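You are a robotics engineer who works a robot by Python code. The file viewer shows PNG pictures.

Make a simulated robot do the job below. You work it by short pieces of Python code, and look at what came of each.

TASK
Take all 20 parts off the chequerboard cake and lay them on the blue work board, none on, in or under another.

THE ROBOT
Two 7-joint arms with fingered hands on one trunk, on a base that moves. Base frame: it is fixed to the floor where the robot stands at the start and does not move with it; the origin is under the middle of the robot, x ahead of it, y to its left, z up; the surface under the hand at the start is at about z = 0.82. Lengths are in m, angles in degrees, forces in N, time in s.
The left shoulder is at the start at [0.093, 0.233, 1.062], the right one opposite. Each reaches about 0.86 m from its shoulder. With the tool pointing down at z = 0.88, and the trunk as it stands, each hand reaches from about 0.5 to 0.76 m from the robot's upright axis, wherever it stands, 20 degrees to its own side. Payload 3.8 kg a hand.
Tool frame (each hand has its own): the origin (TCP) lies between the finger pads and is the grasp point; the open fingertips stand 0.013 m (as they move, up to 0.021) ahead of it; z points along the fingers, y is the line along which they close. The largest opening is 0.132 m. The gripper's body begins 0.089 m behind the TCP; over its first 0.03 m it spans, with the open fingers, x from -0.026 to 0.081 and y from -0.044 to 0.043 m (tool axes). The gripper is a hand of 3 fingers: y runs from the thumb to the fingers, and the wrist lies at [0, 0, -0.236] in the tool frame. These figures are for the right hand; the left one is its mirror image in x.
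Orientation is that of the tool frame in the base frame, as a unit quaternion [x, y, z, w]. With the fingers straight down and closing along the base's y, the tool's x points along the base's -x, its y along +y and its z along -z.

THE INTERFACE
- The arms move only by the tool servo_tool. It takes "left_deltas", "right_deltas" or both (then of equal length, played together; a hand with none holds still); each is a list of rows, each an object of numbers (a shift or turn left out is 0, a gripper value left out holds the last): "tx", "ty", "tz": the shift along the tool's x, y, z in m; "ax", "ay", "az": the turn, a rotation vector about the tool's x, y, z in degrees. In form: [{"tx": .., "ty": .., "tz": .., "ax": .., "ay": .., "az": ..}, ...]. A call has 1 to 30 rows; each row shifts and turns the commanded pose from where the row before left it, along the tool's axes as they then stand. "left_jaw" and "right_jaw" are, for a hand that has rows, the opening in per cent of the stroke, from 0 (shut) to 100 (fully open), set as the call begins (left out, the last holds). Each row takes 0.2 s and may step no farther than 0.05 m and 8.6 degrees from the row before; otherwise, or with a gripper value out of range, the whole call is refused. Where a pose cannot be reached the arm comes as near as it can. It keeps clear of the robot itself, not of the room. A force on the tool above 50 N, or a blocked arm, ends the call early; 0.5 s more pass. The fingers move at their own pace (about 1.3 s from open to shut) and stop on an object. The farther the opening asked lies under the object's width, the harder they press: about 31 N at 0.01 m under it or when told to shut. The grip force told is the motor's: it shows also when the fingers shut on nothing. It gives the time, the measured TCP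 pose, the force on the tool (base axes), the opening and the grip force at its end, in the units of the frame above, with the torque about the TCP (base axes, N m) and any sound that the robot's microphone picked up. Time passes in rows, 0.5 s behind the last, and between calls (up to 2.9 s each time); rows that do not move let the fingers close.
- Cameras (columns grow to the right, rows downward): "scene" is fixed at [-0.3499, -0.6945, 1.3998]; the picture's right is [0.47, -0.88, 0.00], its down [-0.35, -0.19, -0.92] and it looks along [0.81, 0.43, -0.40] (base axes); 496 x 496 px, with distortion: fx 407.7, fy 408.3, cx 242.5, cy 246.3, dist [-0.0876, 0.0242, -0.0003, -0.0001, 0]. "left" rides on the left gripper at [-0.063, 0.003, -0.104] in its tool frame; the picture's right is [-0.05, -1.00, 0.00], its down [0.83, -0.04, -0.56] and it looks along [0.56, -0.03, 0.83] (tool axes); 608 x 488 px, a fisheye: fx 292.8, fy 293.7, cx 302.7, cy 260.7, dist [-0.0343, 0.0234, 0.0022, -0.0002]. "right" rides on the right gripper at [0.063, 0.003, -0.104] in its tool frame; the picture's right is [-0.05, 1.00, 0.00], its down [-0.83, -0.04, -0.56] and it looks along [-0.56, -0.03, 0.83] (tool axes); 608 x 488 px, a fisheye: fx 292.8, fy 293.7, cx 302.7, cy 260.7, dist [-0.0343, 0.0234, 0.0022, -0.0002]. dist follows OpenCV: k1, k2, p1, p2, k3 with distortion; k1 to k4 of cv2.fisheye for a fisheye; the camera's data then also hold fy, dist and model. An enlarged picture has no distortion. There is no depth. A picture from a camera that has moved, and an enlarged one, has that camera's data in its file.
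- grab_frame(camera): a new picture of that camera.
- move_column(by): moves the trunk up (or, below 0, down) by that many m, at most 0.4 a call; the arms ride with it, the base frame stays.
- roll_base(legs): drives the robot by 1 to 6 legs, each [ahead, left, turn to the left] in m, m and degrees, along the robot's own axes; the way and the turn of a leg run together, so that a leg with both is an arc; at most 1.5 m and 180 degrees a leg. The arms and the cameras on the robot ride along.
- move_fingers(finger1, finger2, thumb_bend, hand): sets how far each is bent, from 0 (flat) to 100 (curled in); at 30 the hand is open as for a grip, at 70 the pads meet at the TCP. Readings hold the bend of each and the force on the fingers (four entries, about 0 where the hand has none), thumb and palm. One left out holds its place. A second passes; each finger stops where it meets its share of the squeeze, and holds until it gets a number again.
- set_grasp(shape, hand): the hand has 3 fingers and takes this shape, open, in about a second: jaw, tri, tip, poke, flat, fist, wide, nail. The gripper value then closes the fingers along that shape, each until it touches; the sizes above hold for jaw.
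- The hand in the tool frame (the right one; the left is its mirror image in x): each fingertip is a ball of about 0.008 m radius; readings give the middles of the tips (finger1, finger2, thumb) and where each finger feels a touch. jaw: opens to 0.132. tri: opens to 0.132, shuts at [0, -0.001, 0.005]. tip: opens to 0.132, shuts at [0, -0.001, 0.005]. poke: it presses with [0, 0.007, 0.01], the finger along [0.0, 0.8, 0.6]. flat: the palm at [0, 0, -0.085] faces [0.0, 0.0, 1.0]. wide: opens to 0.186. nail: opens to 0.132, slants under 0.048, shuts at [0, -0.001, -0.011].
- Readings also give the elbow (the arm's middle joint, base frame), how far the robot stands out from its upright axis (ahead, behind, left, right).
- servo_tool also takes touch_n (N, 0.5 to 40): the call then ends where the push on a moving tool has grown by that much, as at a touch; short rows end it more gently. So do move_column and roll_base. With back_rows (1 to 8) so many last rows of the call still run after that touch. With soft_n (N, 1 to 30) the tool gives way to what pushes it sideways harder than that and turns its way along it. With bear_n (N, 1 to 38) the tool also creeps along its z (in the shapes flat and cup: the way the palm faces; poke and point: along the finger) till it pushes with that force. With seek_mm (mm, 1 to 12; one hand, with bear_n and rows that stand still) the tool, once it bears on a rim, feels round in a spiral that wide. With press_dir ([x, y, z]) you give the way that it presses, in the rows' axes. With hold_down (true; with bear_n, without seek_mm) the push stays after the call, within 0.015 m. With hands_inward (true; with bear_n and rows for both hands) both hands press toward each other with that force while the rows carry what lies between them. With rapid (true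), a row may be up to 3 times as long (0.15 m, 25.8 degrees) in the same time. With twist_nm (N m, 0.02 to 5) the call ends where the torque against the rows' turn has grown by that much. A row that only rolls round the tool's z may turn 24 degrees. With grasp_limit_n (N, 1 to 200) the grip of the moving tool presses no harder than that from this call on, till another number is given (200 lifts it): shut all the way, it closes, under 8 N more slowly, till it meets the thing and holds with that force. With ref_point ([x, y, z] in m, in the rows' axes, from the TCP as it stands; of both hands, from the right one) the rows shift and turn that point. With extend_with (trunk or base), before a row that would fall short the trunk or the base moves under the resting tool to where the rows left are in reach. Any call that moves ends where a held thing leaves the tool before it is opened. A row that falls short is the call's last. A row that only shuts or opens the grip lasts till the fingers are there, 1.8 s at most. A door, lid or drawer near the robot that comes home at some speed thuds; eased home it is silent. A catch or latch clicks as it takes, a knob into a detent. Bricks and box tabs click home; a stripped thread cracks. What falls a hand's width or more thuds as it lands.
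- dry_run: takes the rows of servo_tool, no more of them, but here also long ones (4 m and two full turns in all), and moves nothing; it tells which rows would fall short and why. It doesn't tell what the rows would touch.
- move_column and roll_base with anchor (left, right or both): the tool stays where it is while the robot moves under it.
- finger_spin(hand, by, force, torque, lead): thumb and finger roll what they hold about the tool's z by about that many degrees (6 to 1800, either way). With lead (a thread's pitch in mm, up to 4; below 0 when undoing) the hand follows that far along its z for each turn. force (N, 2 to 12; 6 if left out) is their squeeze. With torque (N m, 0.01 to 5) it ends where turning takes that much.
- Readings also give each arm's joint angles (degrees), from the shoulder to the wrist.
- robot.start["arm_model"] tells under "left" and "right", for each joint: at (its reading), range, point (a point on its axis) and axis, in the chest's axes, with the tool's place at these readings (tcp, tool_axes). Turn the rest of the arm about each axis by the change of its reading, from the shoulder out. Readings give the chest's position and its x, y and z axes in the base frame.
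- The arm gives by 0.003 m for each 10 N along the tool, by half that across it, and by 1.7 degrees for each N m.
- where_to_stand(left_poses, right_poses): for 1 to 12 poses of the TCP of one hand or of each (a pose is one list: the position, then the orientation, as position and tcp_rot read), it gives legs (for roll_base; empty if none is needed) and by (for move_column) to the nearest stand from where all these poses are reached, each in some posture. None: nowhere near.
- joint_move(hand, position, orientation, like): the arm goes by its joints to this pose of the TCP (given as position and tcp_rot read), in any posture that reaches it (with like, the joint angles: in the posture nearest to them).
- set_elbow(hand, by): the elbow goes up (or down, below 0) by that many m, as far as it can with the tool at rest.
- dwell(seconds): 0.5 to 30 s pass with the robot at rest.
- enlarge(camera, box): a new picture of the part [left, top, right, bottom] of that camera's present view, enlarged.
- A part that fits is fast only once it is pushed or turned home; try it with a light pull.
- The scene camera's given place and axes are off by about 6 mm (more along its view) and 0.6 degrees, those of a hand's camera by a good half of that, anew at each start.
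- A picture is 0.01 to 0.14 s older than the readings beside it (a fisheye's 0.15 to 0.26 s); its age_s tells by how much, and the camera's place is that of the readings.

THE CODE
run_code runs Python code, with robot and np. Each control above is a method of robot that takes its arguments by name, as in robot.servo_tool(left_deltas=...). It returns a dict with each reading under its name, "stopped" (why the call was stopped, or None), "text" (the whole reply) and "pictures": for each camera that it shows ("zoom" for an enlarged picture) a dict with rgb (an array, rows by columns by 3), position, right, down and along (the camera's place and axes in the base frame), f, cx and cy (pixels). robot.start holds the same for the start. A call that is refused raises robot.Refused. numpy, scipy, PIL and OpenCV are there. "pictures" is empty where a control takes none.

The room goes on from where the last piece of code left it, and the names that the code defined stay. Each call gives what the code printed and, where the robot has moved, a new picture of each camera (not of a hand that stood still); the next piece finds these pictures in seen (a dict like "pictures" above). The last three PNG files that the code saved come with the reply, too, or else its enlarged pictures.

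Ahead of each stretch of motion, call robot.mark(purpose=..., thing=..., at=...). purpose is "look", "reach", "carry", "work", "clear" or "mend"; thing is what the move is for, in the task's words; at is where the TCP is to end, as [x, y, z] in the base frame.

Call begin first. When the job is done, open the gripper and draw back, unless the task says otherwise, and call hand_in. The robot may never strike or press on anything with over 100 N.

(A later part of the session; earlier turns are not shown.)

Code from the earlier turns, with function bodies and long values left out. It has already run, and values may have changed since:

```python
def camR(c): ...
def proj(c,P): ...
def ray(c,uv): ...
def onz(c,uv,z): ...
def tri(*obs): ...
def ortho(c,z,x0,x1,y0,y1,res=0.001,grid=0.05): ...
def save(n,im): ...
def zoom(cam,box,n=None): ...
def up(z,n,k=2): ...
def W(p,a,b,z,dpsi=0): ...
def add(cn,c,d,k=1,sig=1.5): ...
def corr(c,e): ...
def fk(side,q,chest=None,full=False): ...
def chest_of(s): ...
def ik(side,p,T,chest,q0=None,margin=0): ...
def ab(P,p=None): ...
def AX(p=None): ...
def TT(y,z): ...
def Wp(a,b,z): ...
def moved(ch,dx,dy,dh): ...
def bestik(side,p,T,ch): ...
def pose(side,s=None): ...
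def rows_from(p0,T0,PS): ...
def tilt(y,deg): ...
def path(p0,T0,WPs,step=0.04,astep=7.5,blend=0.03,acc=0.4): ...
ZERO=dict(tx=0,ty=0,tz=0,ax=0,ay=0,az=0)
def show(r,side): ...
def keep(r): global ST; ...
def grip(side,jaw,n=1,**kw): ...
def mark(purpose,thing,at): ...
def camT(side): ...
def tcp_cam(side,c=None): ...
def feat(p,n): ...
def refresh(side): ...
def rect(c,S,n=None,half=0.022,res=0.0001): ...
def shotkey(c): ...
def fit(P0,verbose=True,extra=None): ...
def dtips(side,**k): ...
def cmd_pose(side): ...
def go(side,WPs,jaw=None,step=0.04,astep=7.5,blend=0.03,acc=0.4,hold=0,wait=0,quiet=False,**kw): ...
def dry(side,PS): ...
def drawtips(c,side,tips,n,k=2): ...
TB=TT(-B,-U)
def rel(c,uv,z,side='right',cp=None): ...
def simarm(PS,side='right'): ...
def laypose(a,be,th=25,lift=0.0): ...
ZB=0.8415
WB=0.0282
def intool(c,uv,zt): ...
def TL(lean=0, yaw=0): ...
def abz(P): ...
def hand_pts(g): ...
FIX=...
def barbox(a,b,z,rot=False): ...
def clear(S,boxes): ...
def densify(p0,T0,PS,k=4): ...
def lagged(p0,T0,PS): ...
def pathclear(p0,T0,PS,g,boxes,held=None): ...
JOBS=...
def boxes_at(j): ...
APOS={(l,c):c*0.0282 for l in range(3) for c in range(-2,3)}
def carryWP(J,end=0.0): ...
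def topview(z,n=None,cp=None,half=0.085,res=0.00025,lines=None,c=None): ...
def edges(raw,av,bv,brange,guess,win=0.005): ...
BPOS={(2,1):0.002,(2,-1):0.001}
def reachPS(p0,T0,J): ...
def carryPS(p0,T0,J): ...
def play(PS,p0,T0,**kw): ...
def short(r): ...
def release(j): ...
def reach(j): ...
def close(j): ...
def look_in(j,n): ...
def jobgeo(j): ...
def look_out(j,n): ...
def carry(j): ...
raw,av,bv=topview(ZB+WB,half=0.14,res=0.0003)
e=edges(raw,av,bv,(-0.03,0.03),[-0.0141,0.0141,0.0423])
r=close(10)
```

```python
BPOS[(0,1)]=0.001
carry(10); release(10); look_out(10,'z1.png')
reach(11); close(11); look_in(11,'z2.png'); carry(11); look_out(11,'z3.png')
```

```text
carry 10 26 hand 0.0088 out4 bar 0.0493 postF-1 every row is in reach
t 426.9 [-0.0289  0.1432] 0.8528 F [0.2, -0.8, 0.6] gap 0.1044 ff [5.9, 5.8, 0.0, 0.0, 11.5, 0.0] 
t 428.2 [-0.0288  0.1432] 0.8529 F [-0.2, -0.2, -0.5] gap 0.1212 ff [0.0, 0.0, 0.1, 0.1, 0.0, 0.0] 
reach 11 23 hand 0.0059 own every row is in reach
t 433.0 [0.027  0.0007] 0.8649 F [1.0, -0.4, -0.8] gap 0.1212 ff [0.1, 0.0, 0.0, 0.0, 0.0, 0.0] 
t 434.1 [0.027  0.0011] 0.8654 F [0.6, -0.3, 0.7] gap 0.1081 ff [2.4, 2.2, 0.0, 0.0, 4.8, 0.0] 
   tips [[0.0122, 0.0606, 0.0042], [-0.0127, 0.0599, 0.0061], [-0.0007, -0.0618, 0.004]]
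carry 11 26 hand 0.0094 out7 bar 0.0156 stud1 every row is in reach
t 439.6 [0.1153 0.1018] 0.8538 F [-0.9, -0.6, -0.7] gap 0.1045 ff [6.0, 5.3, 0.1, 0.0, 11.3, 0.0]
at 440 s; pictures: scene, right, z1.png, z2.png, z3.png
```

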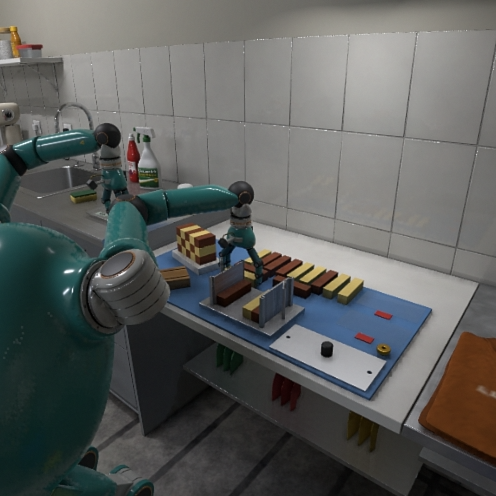

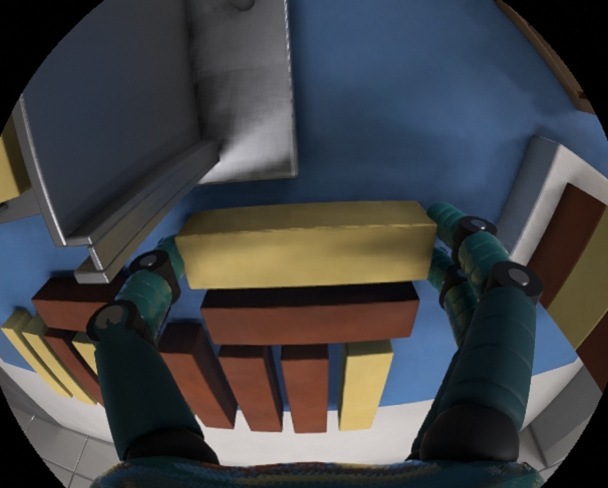

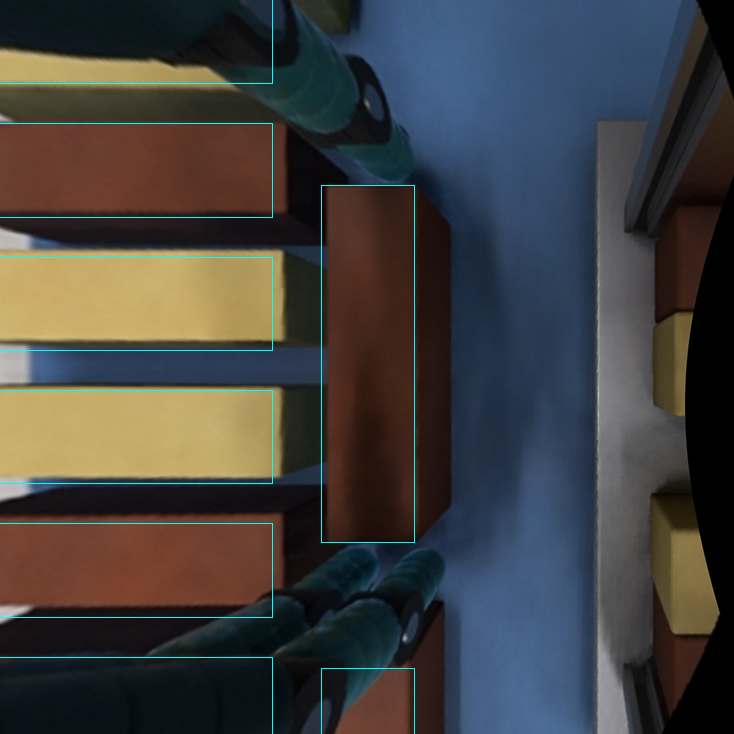

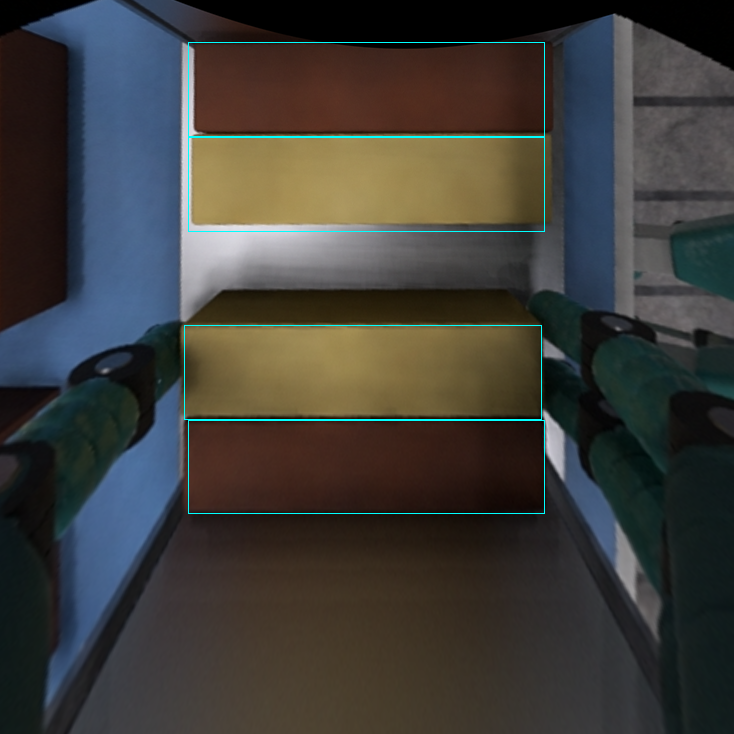

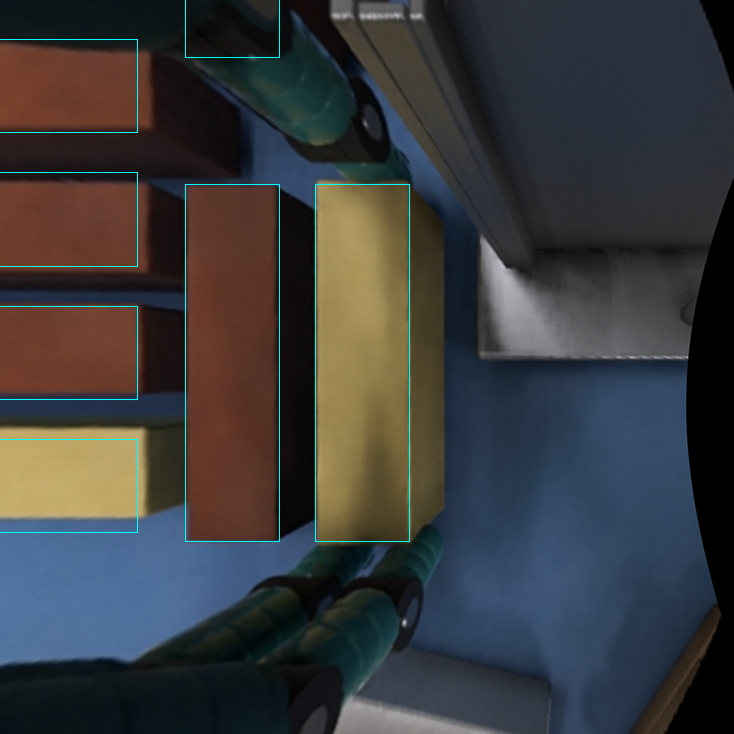

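```python
BPOS.update({(0,-1):-0.001,(0,-2):-0.0015}); APOS[(0,-1)]=-0.0292
release(11); reach(12); close(12); look_in(12,'z1.png'); carry(12); release(12); look_out(12,'z2.png')
reach(13); look_in(13,'z3.png')
```

```text
t 440.9 [0.1153 0.1019] 0.8541 F [-0.1, -0.2, -0.2] gap 0.1214 ff [0.0, 0.0, 0.0, 0.1, 0.1, 0.0] 
reach 12 23 hand 0.0059 out11 every row is in reach
t 446.0 [-0.0277 -0.0029] 0.8639 F [0.1, -0.5, 0.0] gap 0.1215 ff [0.0, 0.0, 0.1, 0.0, 0.1, 0.1] 
t 447.1 [-0.028  -0.0029] 0.8643 F [0.2, 0.3, 0.6] gap 0.1077 ff [0.4, 0.3, 0.1, 0.0, 0.7, 0.1] 
   tips [[0.0126, 0.061, 0.0055], [-0.0123, 0.0614, 0.0048], [0.0001, -0.0655, 0.0037]]
carry 12 27 hand 0.0070 out10 bar 0.0245 postF-1 every row is in reach
t 453.0 [-0.0286  0.1061] 0.8538 F [-0.6, -0.2, -0.1] gap 0.1044 ff [6.2, 5.2, 0.1, 0.1, 11.4, 0.0] 
t 454.2 [-0.0289  0.1057] 0.854 F [0.4, -0.4, -0.5] gap 0.1244 ff [0.1, 0.1, 0.0, 0.1, 0.1, 0.0] 
reach 13 24 hand 0.0050 postN1 every row is in reach
t 459.4 [ 0.0519 -0.0019] 0.864 F [-0.5, 0.2, 0.4] gap 0.125 ff [0.0, 0.0, 0.0, 0.0, 0.1, 0.1]
at 459 s; pictures: scene, right, z1.png, z2.png, z3.png
```

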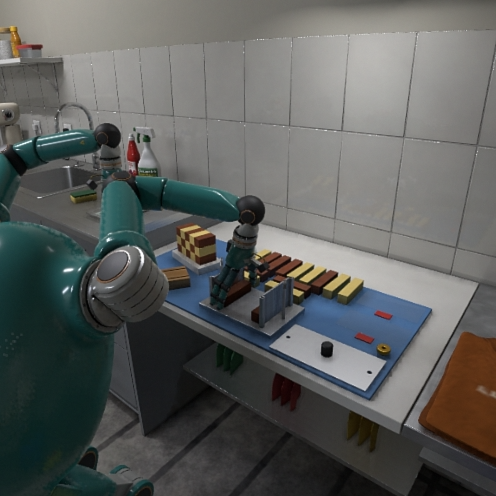

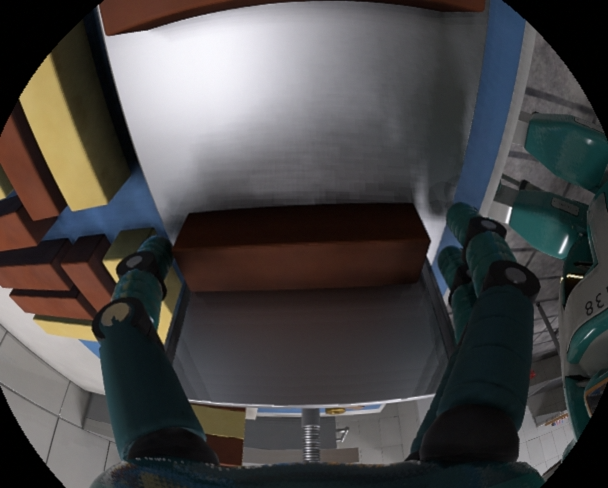

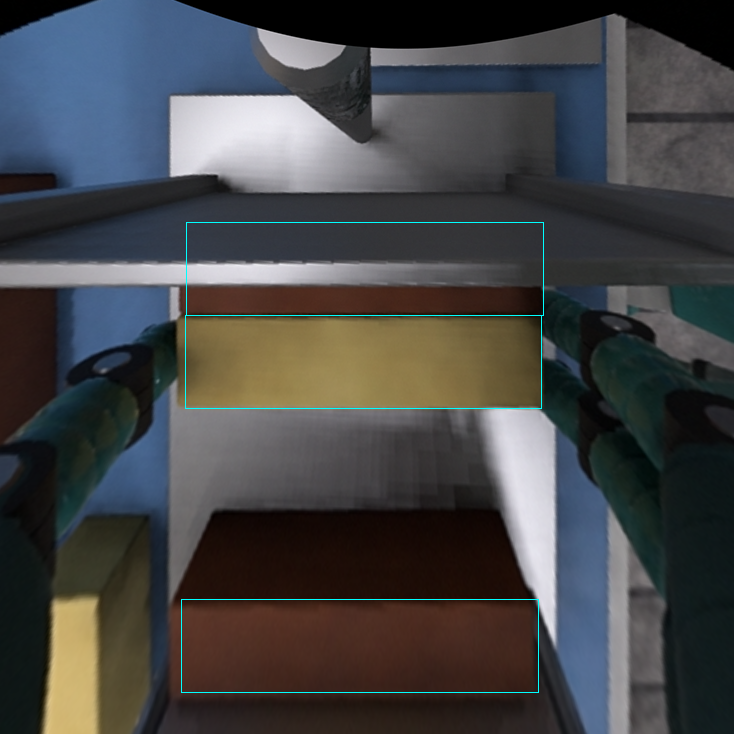

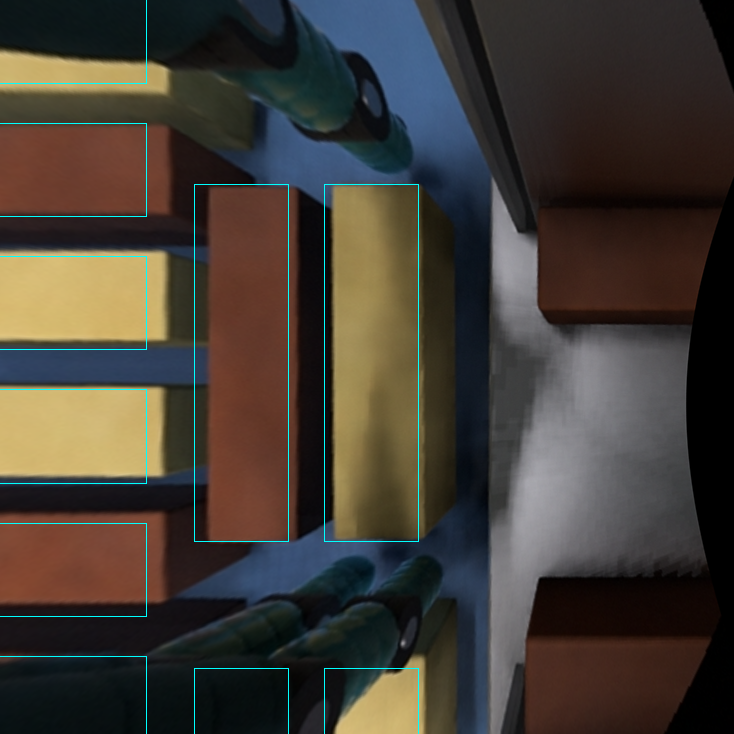

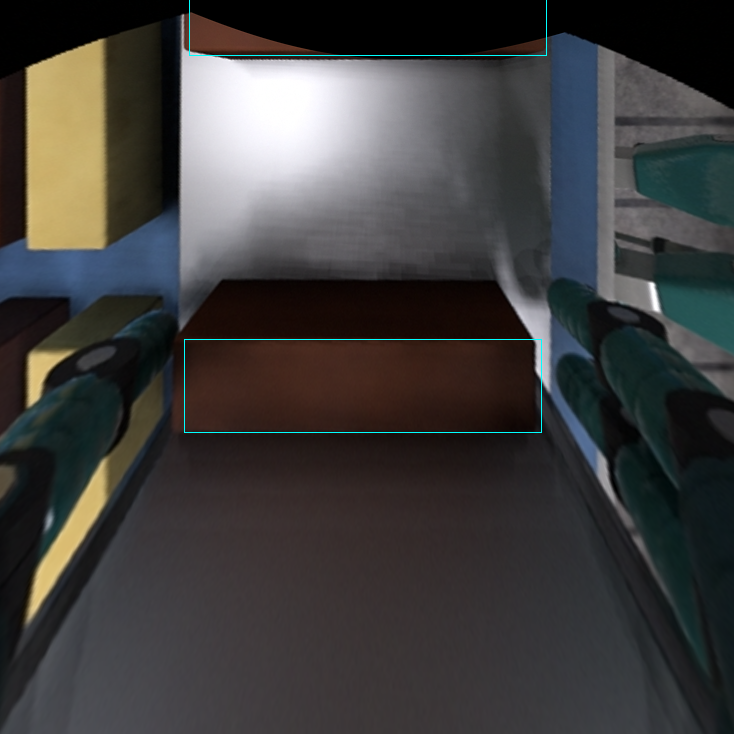

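```python
r=close(13); print(r['right_touch']); assert max(abs(x) for x in r['right_force'])<4
carry(13); release(13)
look_out(13,'z1.png')
topview(0.832,'z2.png',lines=[barbox(-0.175,0.083,0),barbox(-0.137,0.083,0)],half=0.11,res=0.0003)
z=zoom('scene',[270,250,400,380],'z3.png')
```

```text
t 460.7 [ 0.0517 -0.0016] 0.8645 F [0.0, -1.2, 0.3] gap 0.1075 ff [3.2, 3.5, 0.1, 0.1, 7.0, 0.0] 
   tips [[0.0127, 0.0594, 0.0067], [-0.0121, 0.0605, 0.0065], [0.0005, -0.0618, 0.0042]]
[[0.0095, 0.0537, 0.0058], [-0.011, 0.0541, 0.0063], [0.0001, -0.0559, 0.0023]]
carry 13 20 hand 0.0030 postN1 bar 0.0047 wall1 every row is in reach
t 465.0 [-0.1429  0.0831] 0.8521 F [-0.2, -0.3, -0.1] gap 0.1045 ff [5.1, 5.7, 0.0, 0.0, 11.1, 0.0] 
t 466.3 [-0.1428  0.0831] 0.8524 F [-0.6, 1.2, -0.5] gap 0.1254 ff [0.0, 0.0, 0.0, 0.0, 0.0, 0.0]
at 466 s; pictures: scene, right, z1.png, z2.png, z3.png
```

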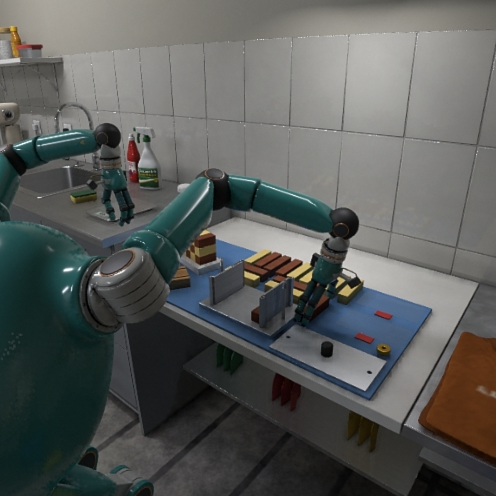

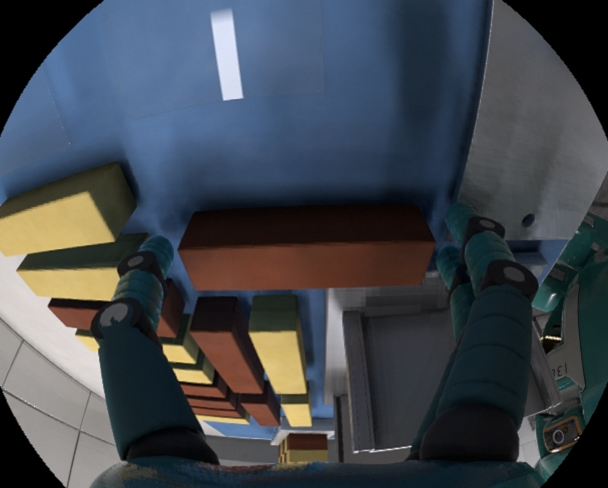

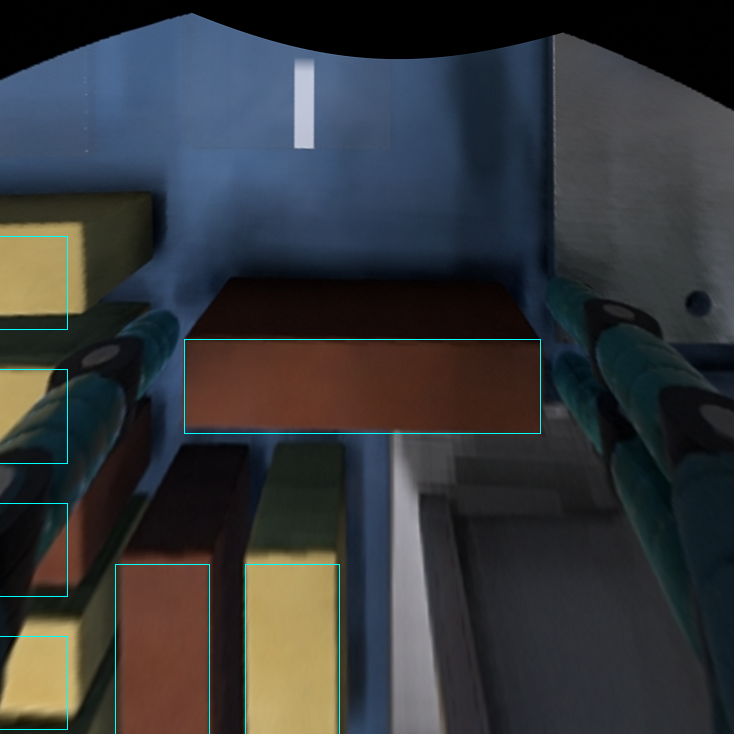

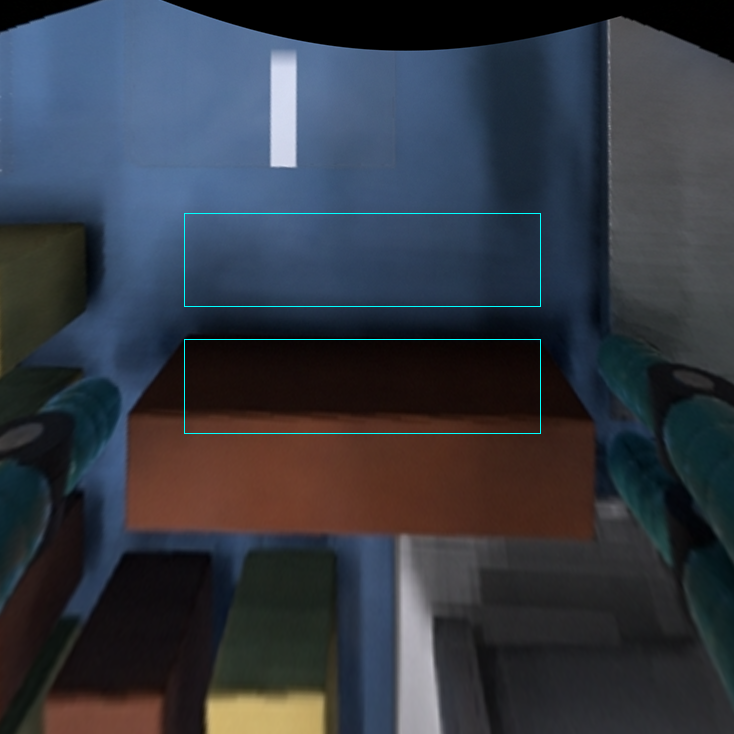

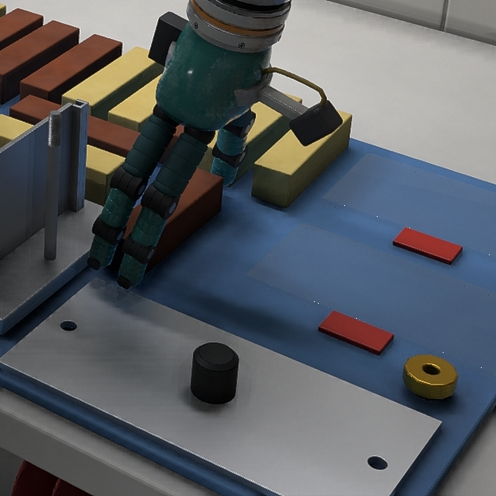

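```python
JOBS[14]=(0,-2,(-0.1775,0.083,0)); BPOS[(0,-2)]=-0.0005; FIX['slides']=(-0.362,-0.2,0.05,0.275,0.82,0.8325)
J=jobgeo(14); p0,T0=cmd_pose('right')
st={k:FIX[k] for k in('stud-1',)}
print(pathclear(p0,T0,reachPS(p0,T0,J),0.125,st), pathclear(J['G'],J['T'],carryPS(J['G'],J['T'],J),0.107,st,J['held']))
assert float(pathclear(p0,T0,reachPS(p0,T0,J),0.125,st).split()[1])>0.006
reach(14); r=close(14); print(r['right_touch']); look_in(14,'z1.png'); assert max(abs(x) for x in r['right_force'])<4
carry(14); look_out(14,'z2.png'); z=zoom('scene',[270,250,400,380],'z3.png')
```

```text
hand 0.0106 stud-1 hand 0.0245 stud-1 bar 0.0141 stud-1
reach 14 15 hand 0.0046 postN-1 every row is in reach
t 469.6 [-0.0526 -0.0026] 0.8661 F [0.3, 0.1, -0.2] gap 0.1254 ff [0.0, 0.0, 0.1, 0.1, 0.0, 0.1] 
t 470.9 [-0.0523 -0.0021] 0.8665 F [0.3, 0.6, -0.5] gap 0.1053 ff [3.0, 2.6, 0.0, 0.1, 5.9, 0.1] 
   tips [[0.0116, 0.0603, 0.0049], [-0.0116, 0.06, 0.0044], [0.0, -0.0635, 0.0057]]
[[0.0114, 0.0541, 0.0051], [-0.0094, 0.0533, 0.0057], [0.0004, -0.0562, 0.0012]]
carry 14 19 hand 0.0022 postN-1 bar 0.0039 wall-1 every row is in reach
t 475.1 [-0.173   0.0829] 0.8525 F [0.0, 1.3, -0.8] gap 0.103 ff [6.2, 5.7, 0.0, 0.0, 12.1, 0.0]
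at 475 s; pictures: scene, right, z1.png, z2.png, z3.png
```

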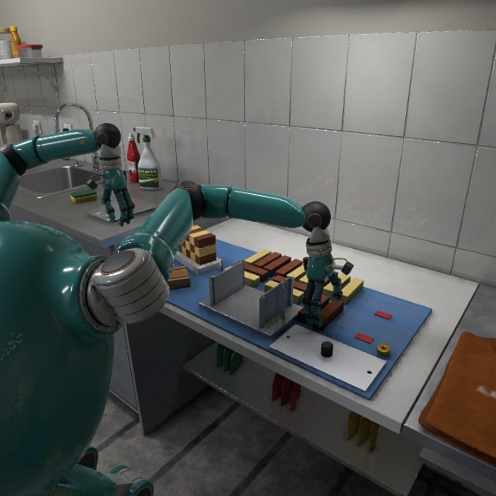

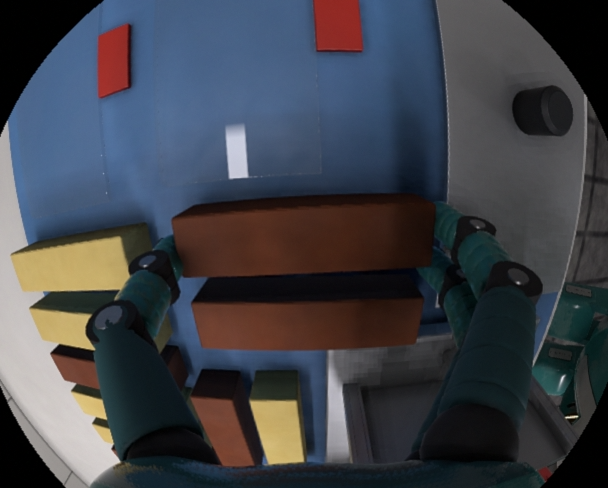

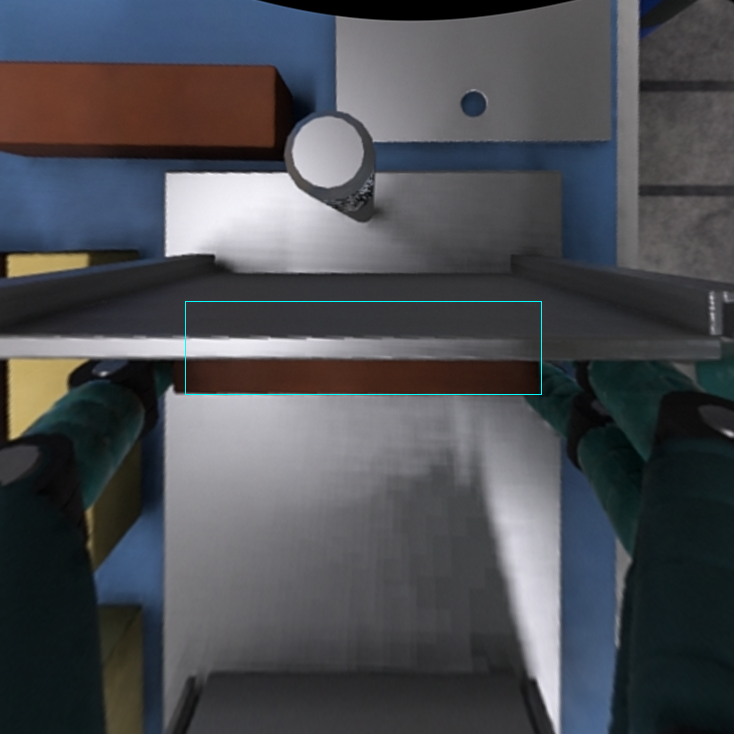

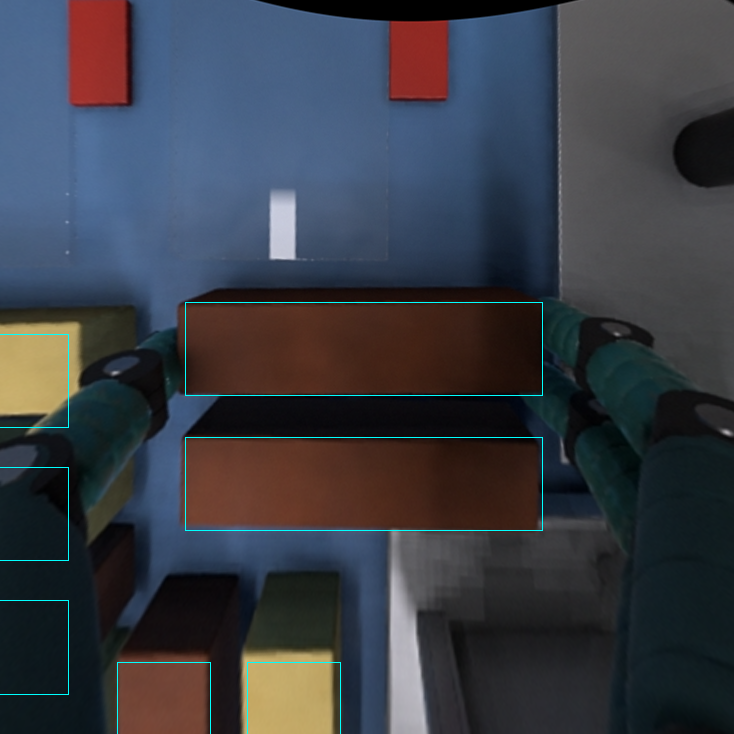

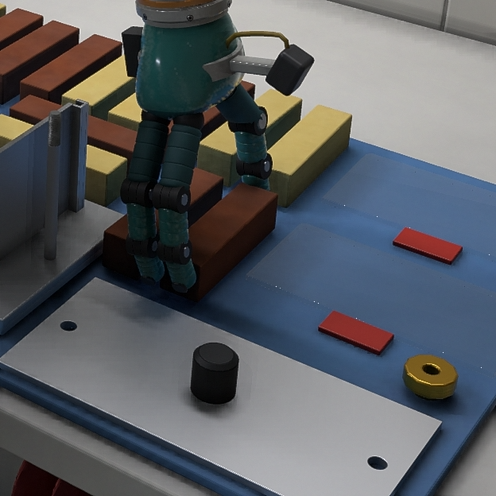

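```python
p0,T0=cmd_pose('right'); END=Wp(-0.16,0.06,1.09)
print(dry('right',[(p0+[0,0,0.07],T0),(END,TB)]))
mark('clear',jobgeo(14)['name'],END)
r=keep(robot.servo_tool(right_deltas=[ZERO],right_jaw=93)); short(r)
r=go('right',[(p0+[0,0,0.07],T0,0.03),(END,TB)],acc=0.3)
z=zoom('scene',[150,215,440,410]); up(z,'z1.png')
z=zoom('right',[90,30,480,440]); up(z,'z2.png')
z=zoom('left',[0,90,340,420]); up(z,'z3.png')
```

```text
every row is in reach
t 476.4 [-0.173   0.0831] 0.8527 F [1.0, 0.8, 0.7] gap 0.1224 ff [0.1, 0.0, 0.0, 0.0, 0.1, 0.0] 
t 478.7 right abz [-0.1597  0.0575] 1.0901 z-axis [-0.0044 -0.001  -1.    ] y-axis(a,b) [-0.001 -1.   ] F [-0.1, 0.5, 0.3] gap 0.1224 grip 0.0 ff [0.0, 0.0, 0.1, 0.0, 0.0, 0.1] q [155.3, 19.1, 99.5, 80.7, 56.3, 101.2, -59.1]  
    ["right joints allow a turn about the tool's z of: [230.0, -120.0]"]
at 479 s; pictures: scene, right, z1.png, z2.png, z3.png
```

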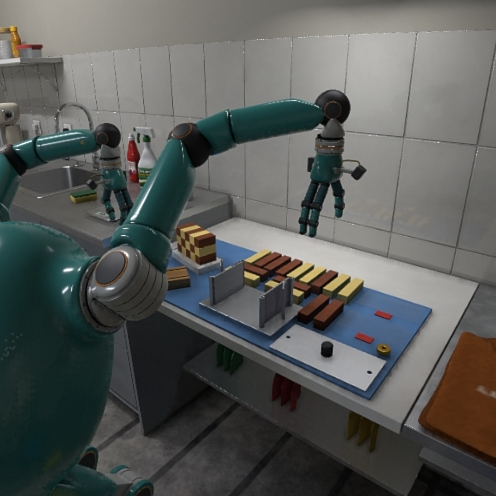

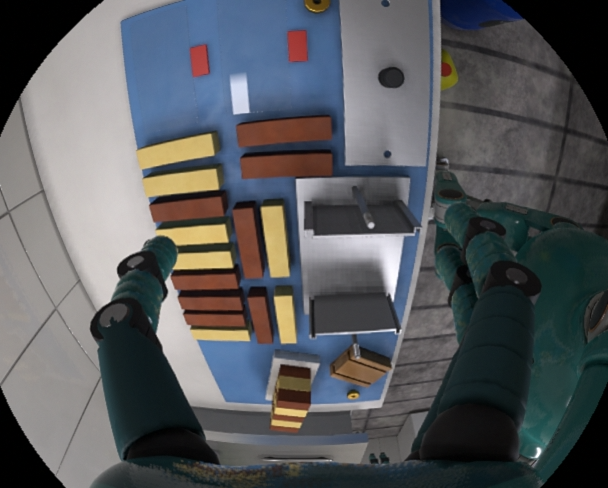

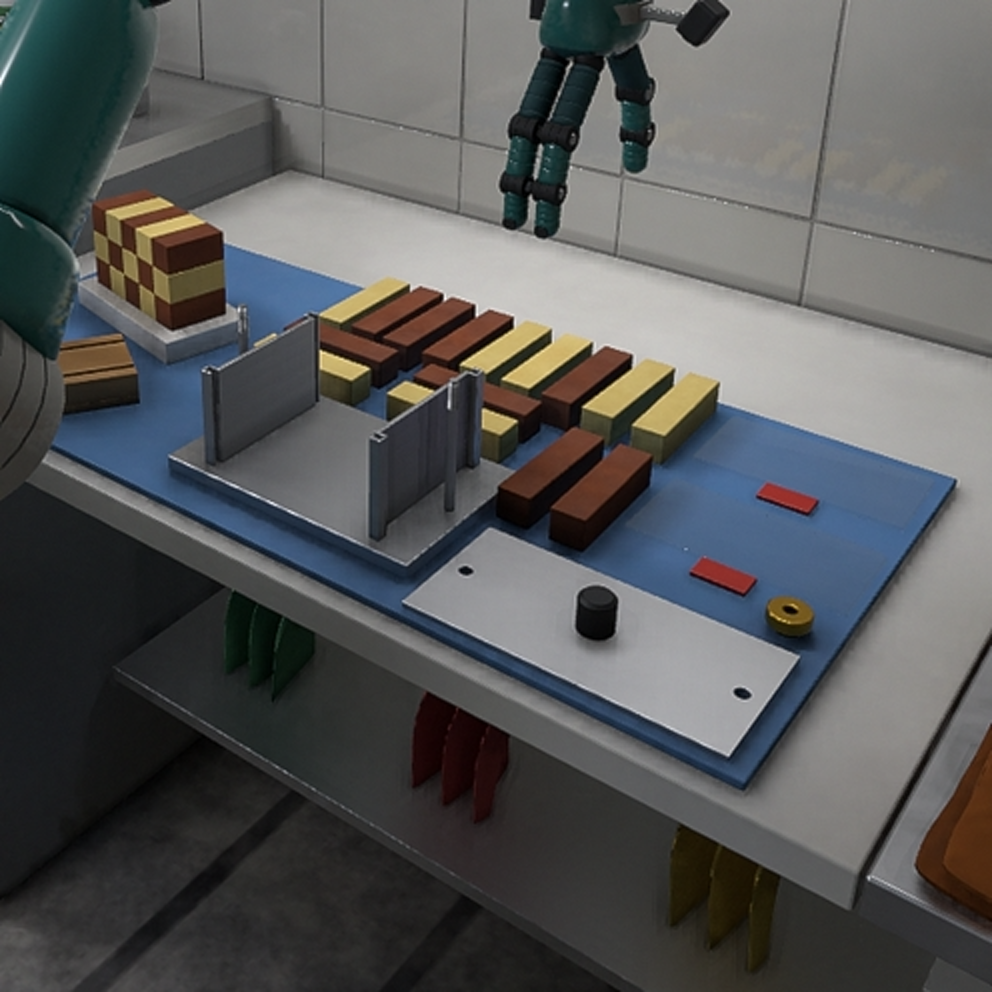

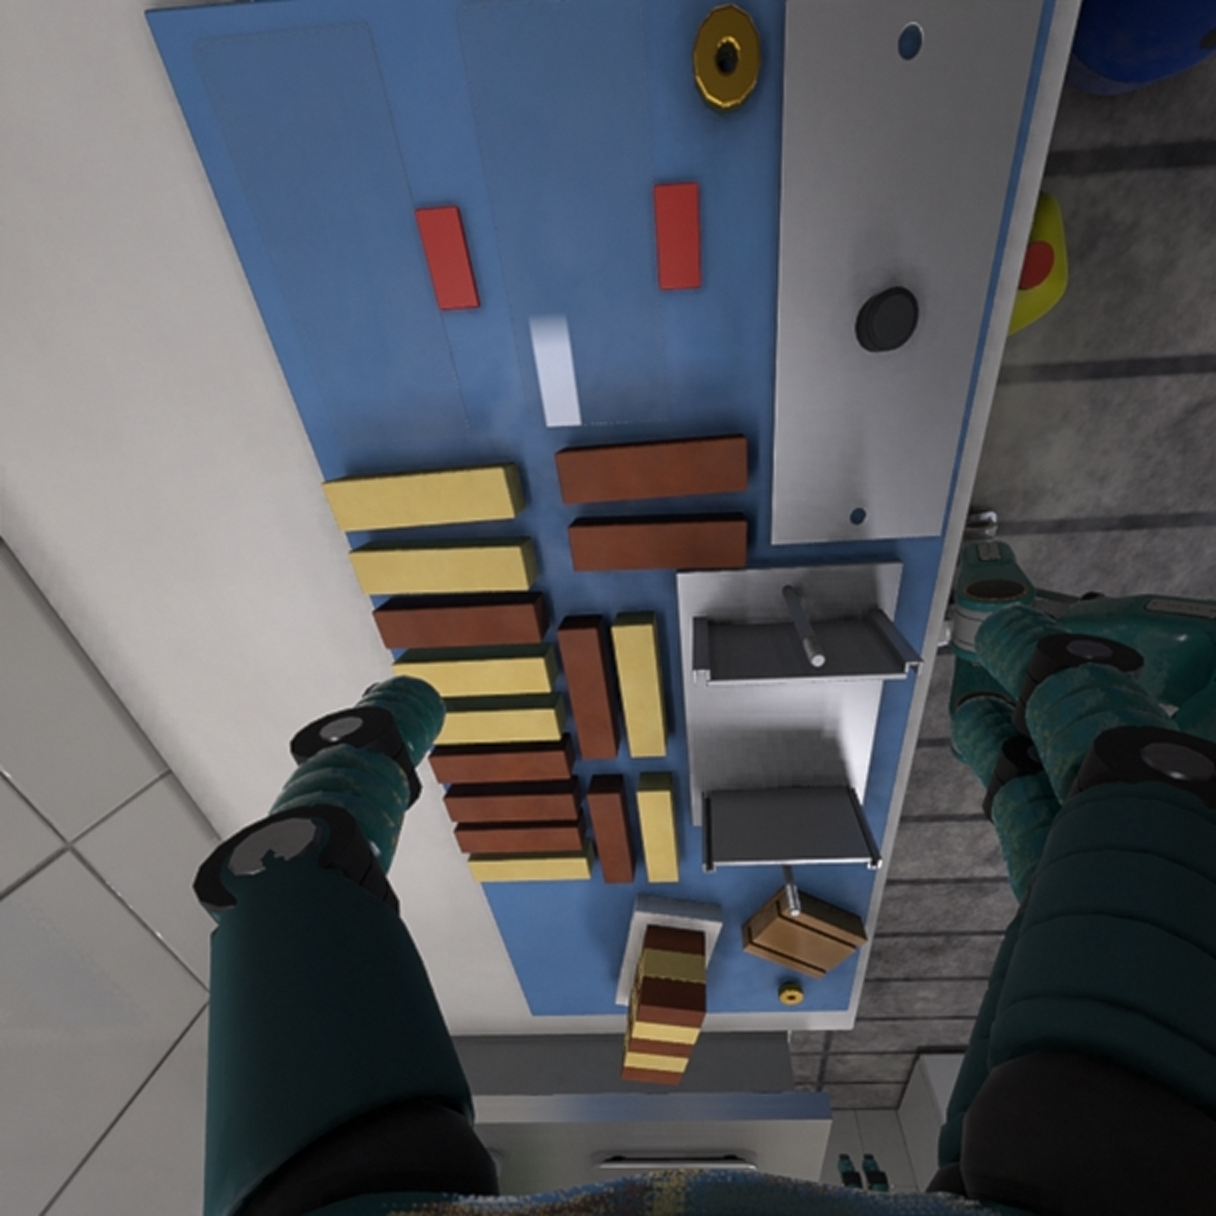

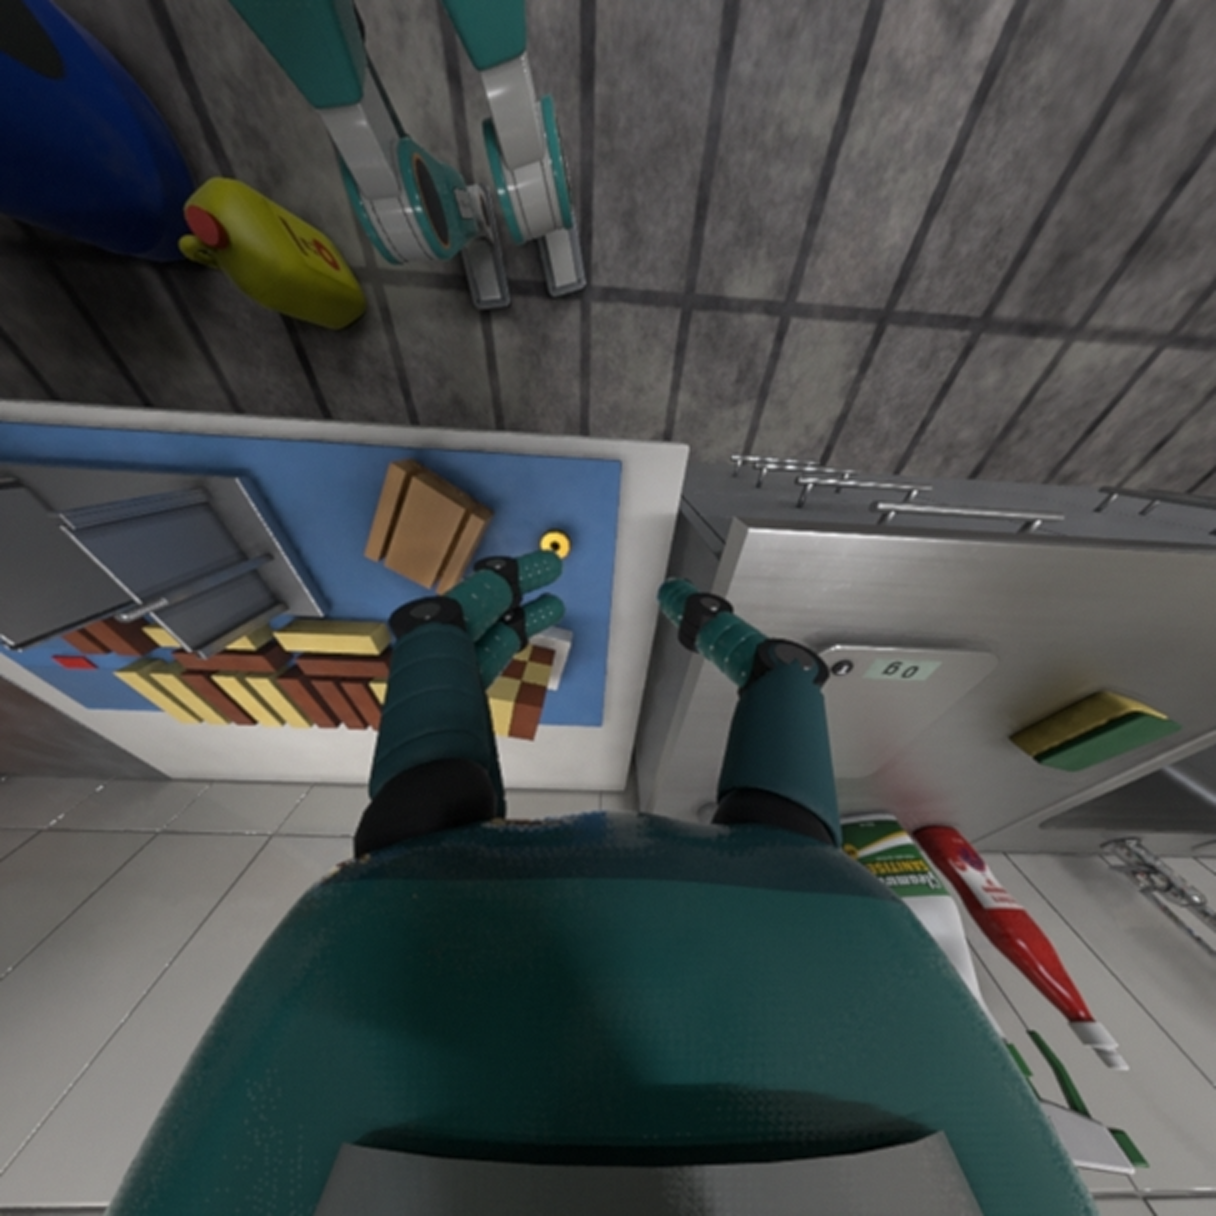

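Request:
hand_in()

```text
Handed in.
```

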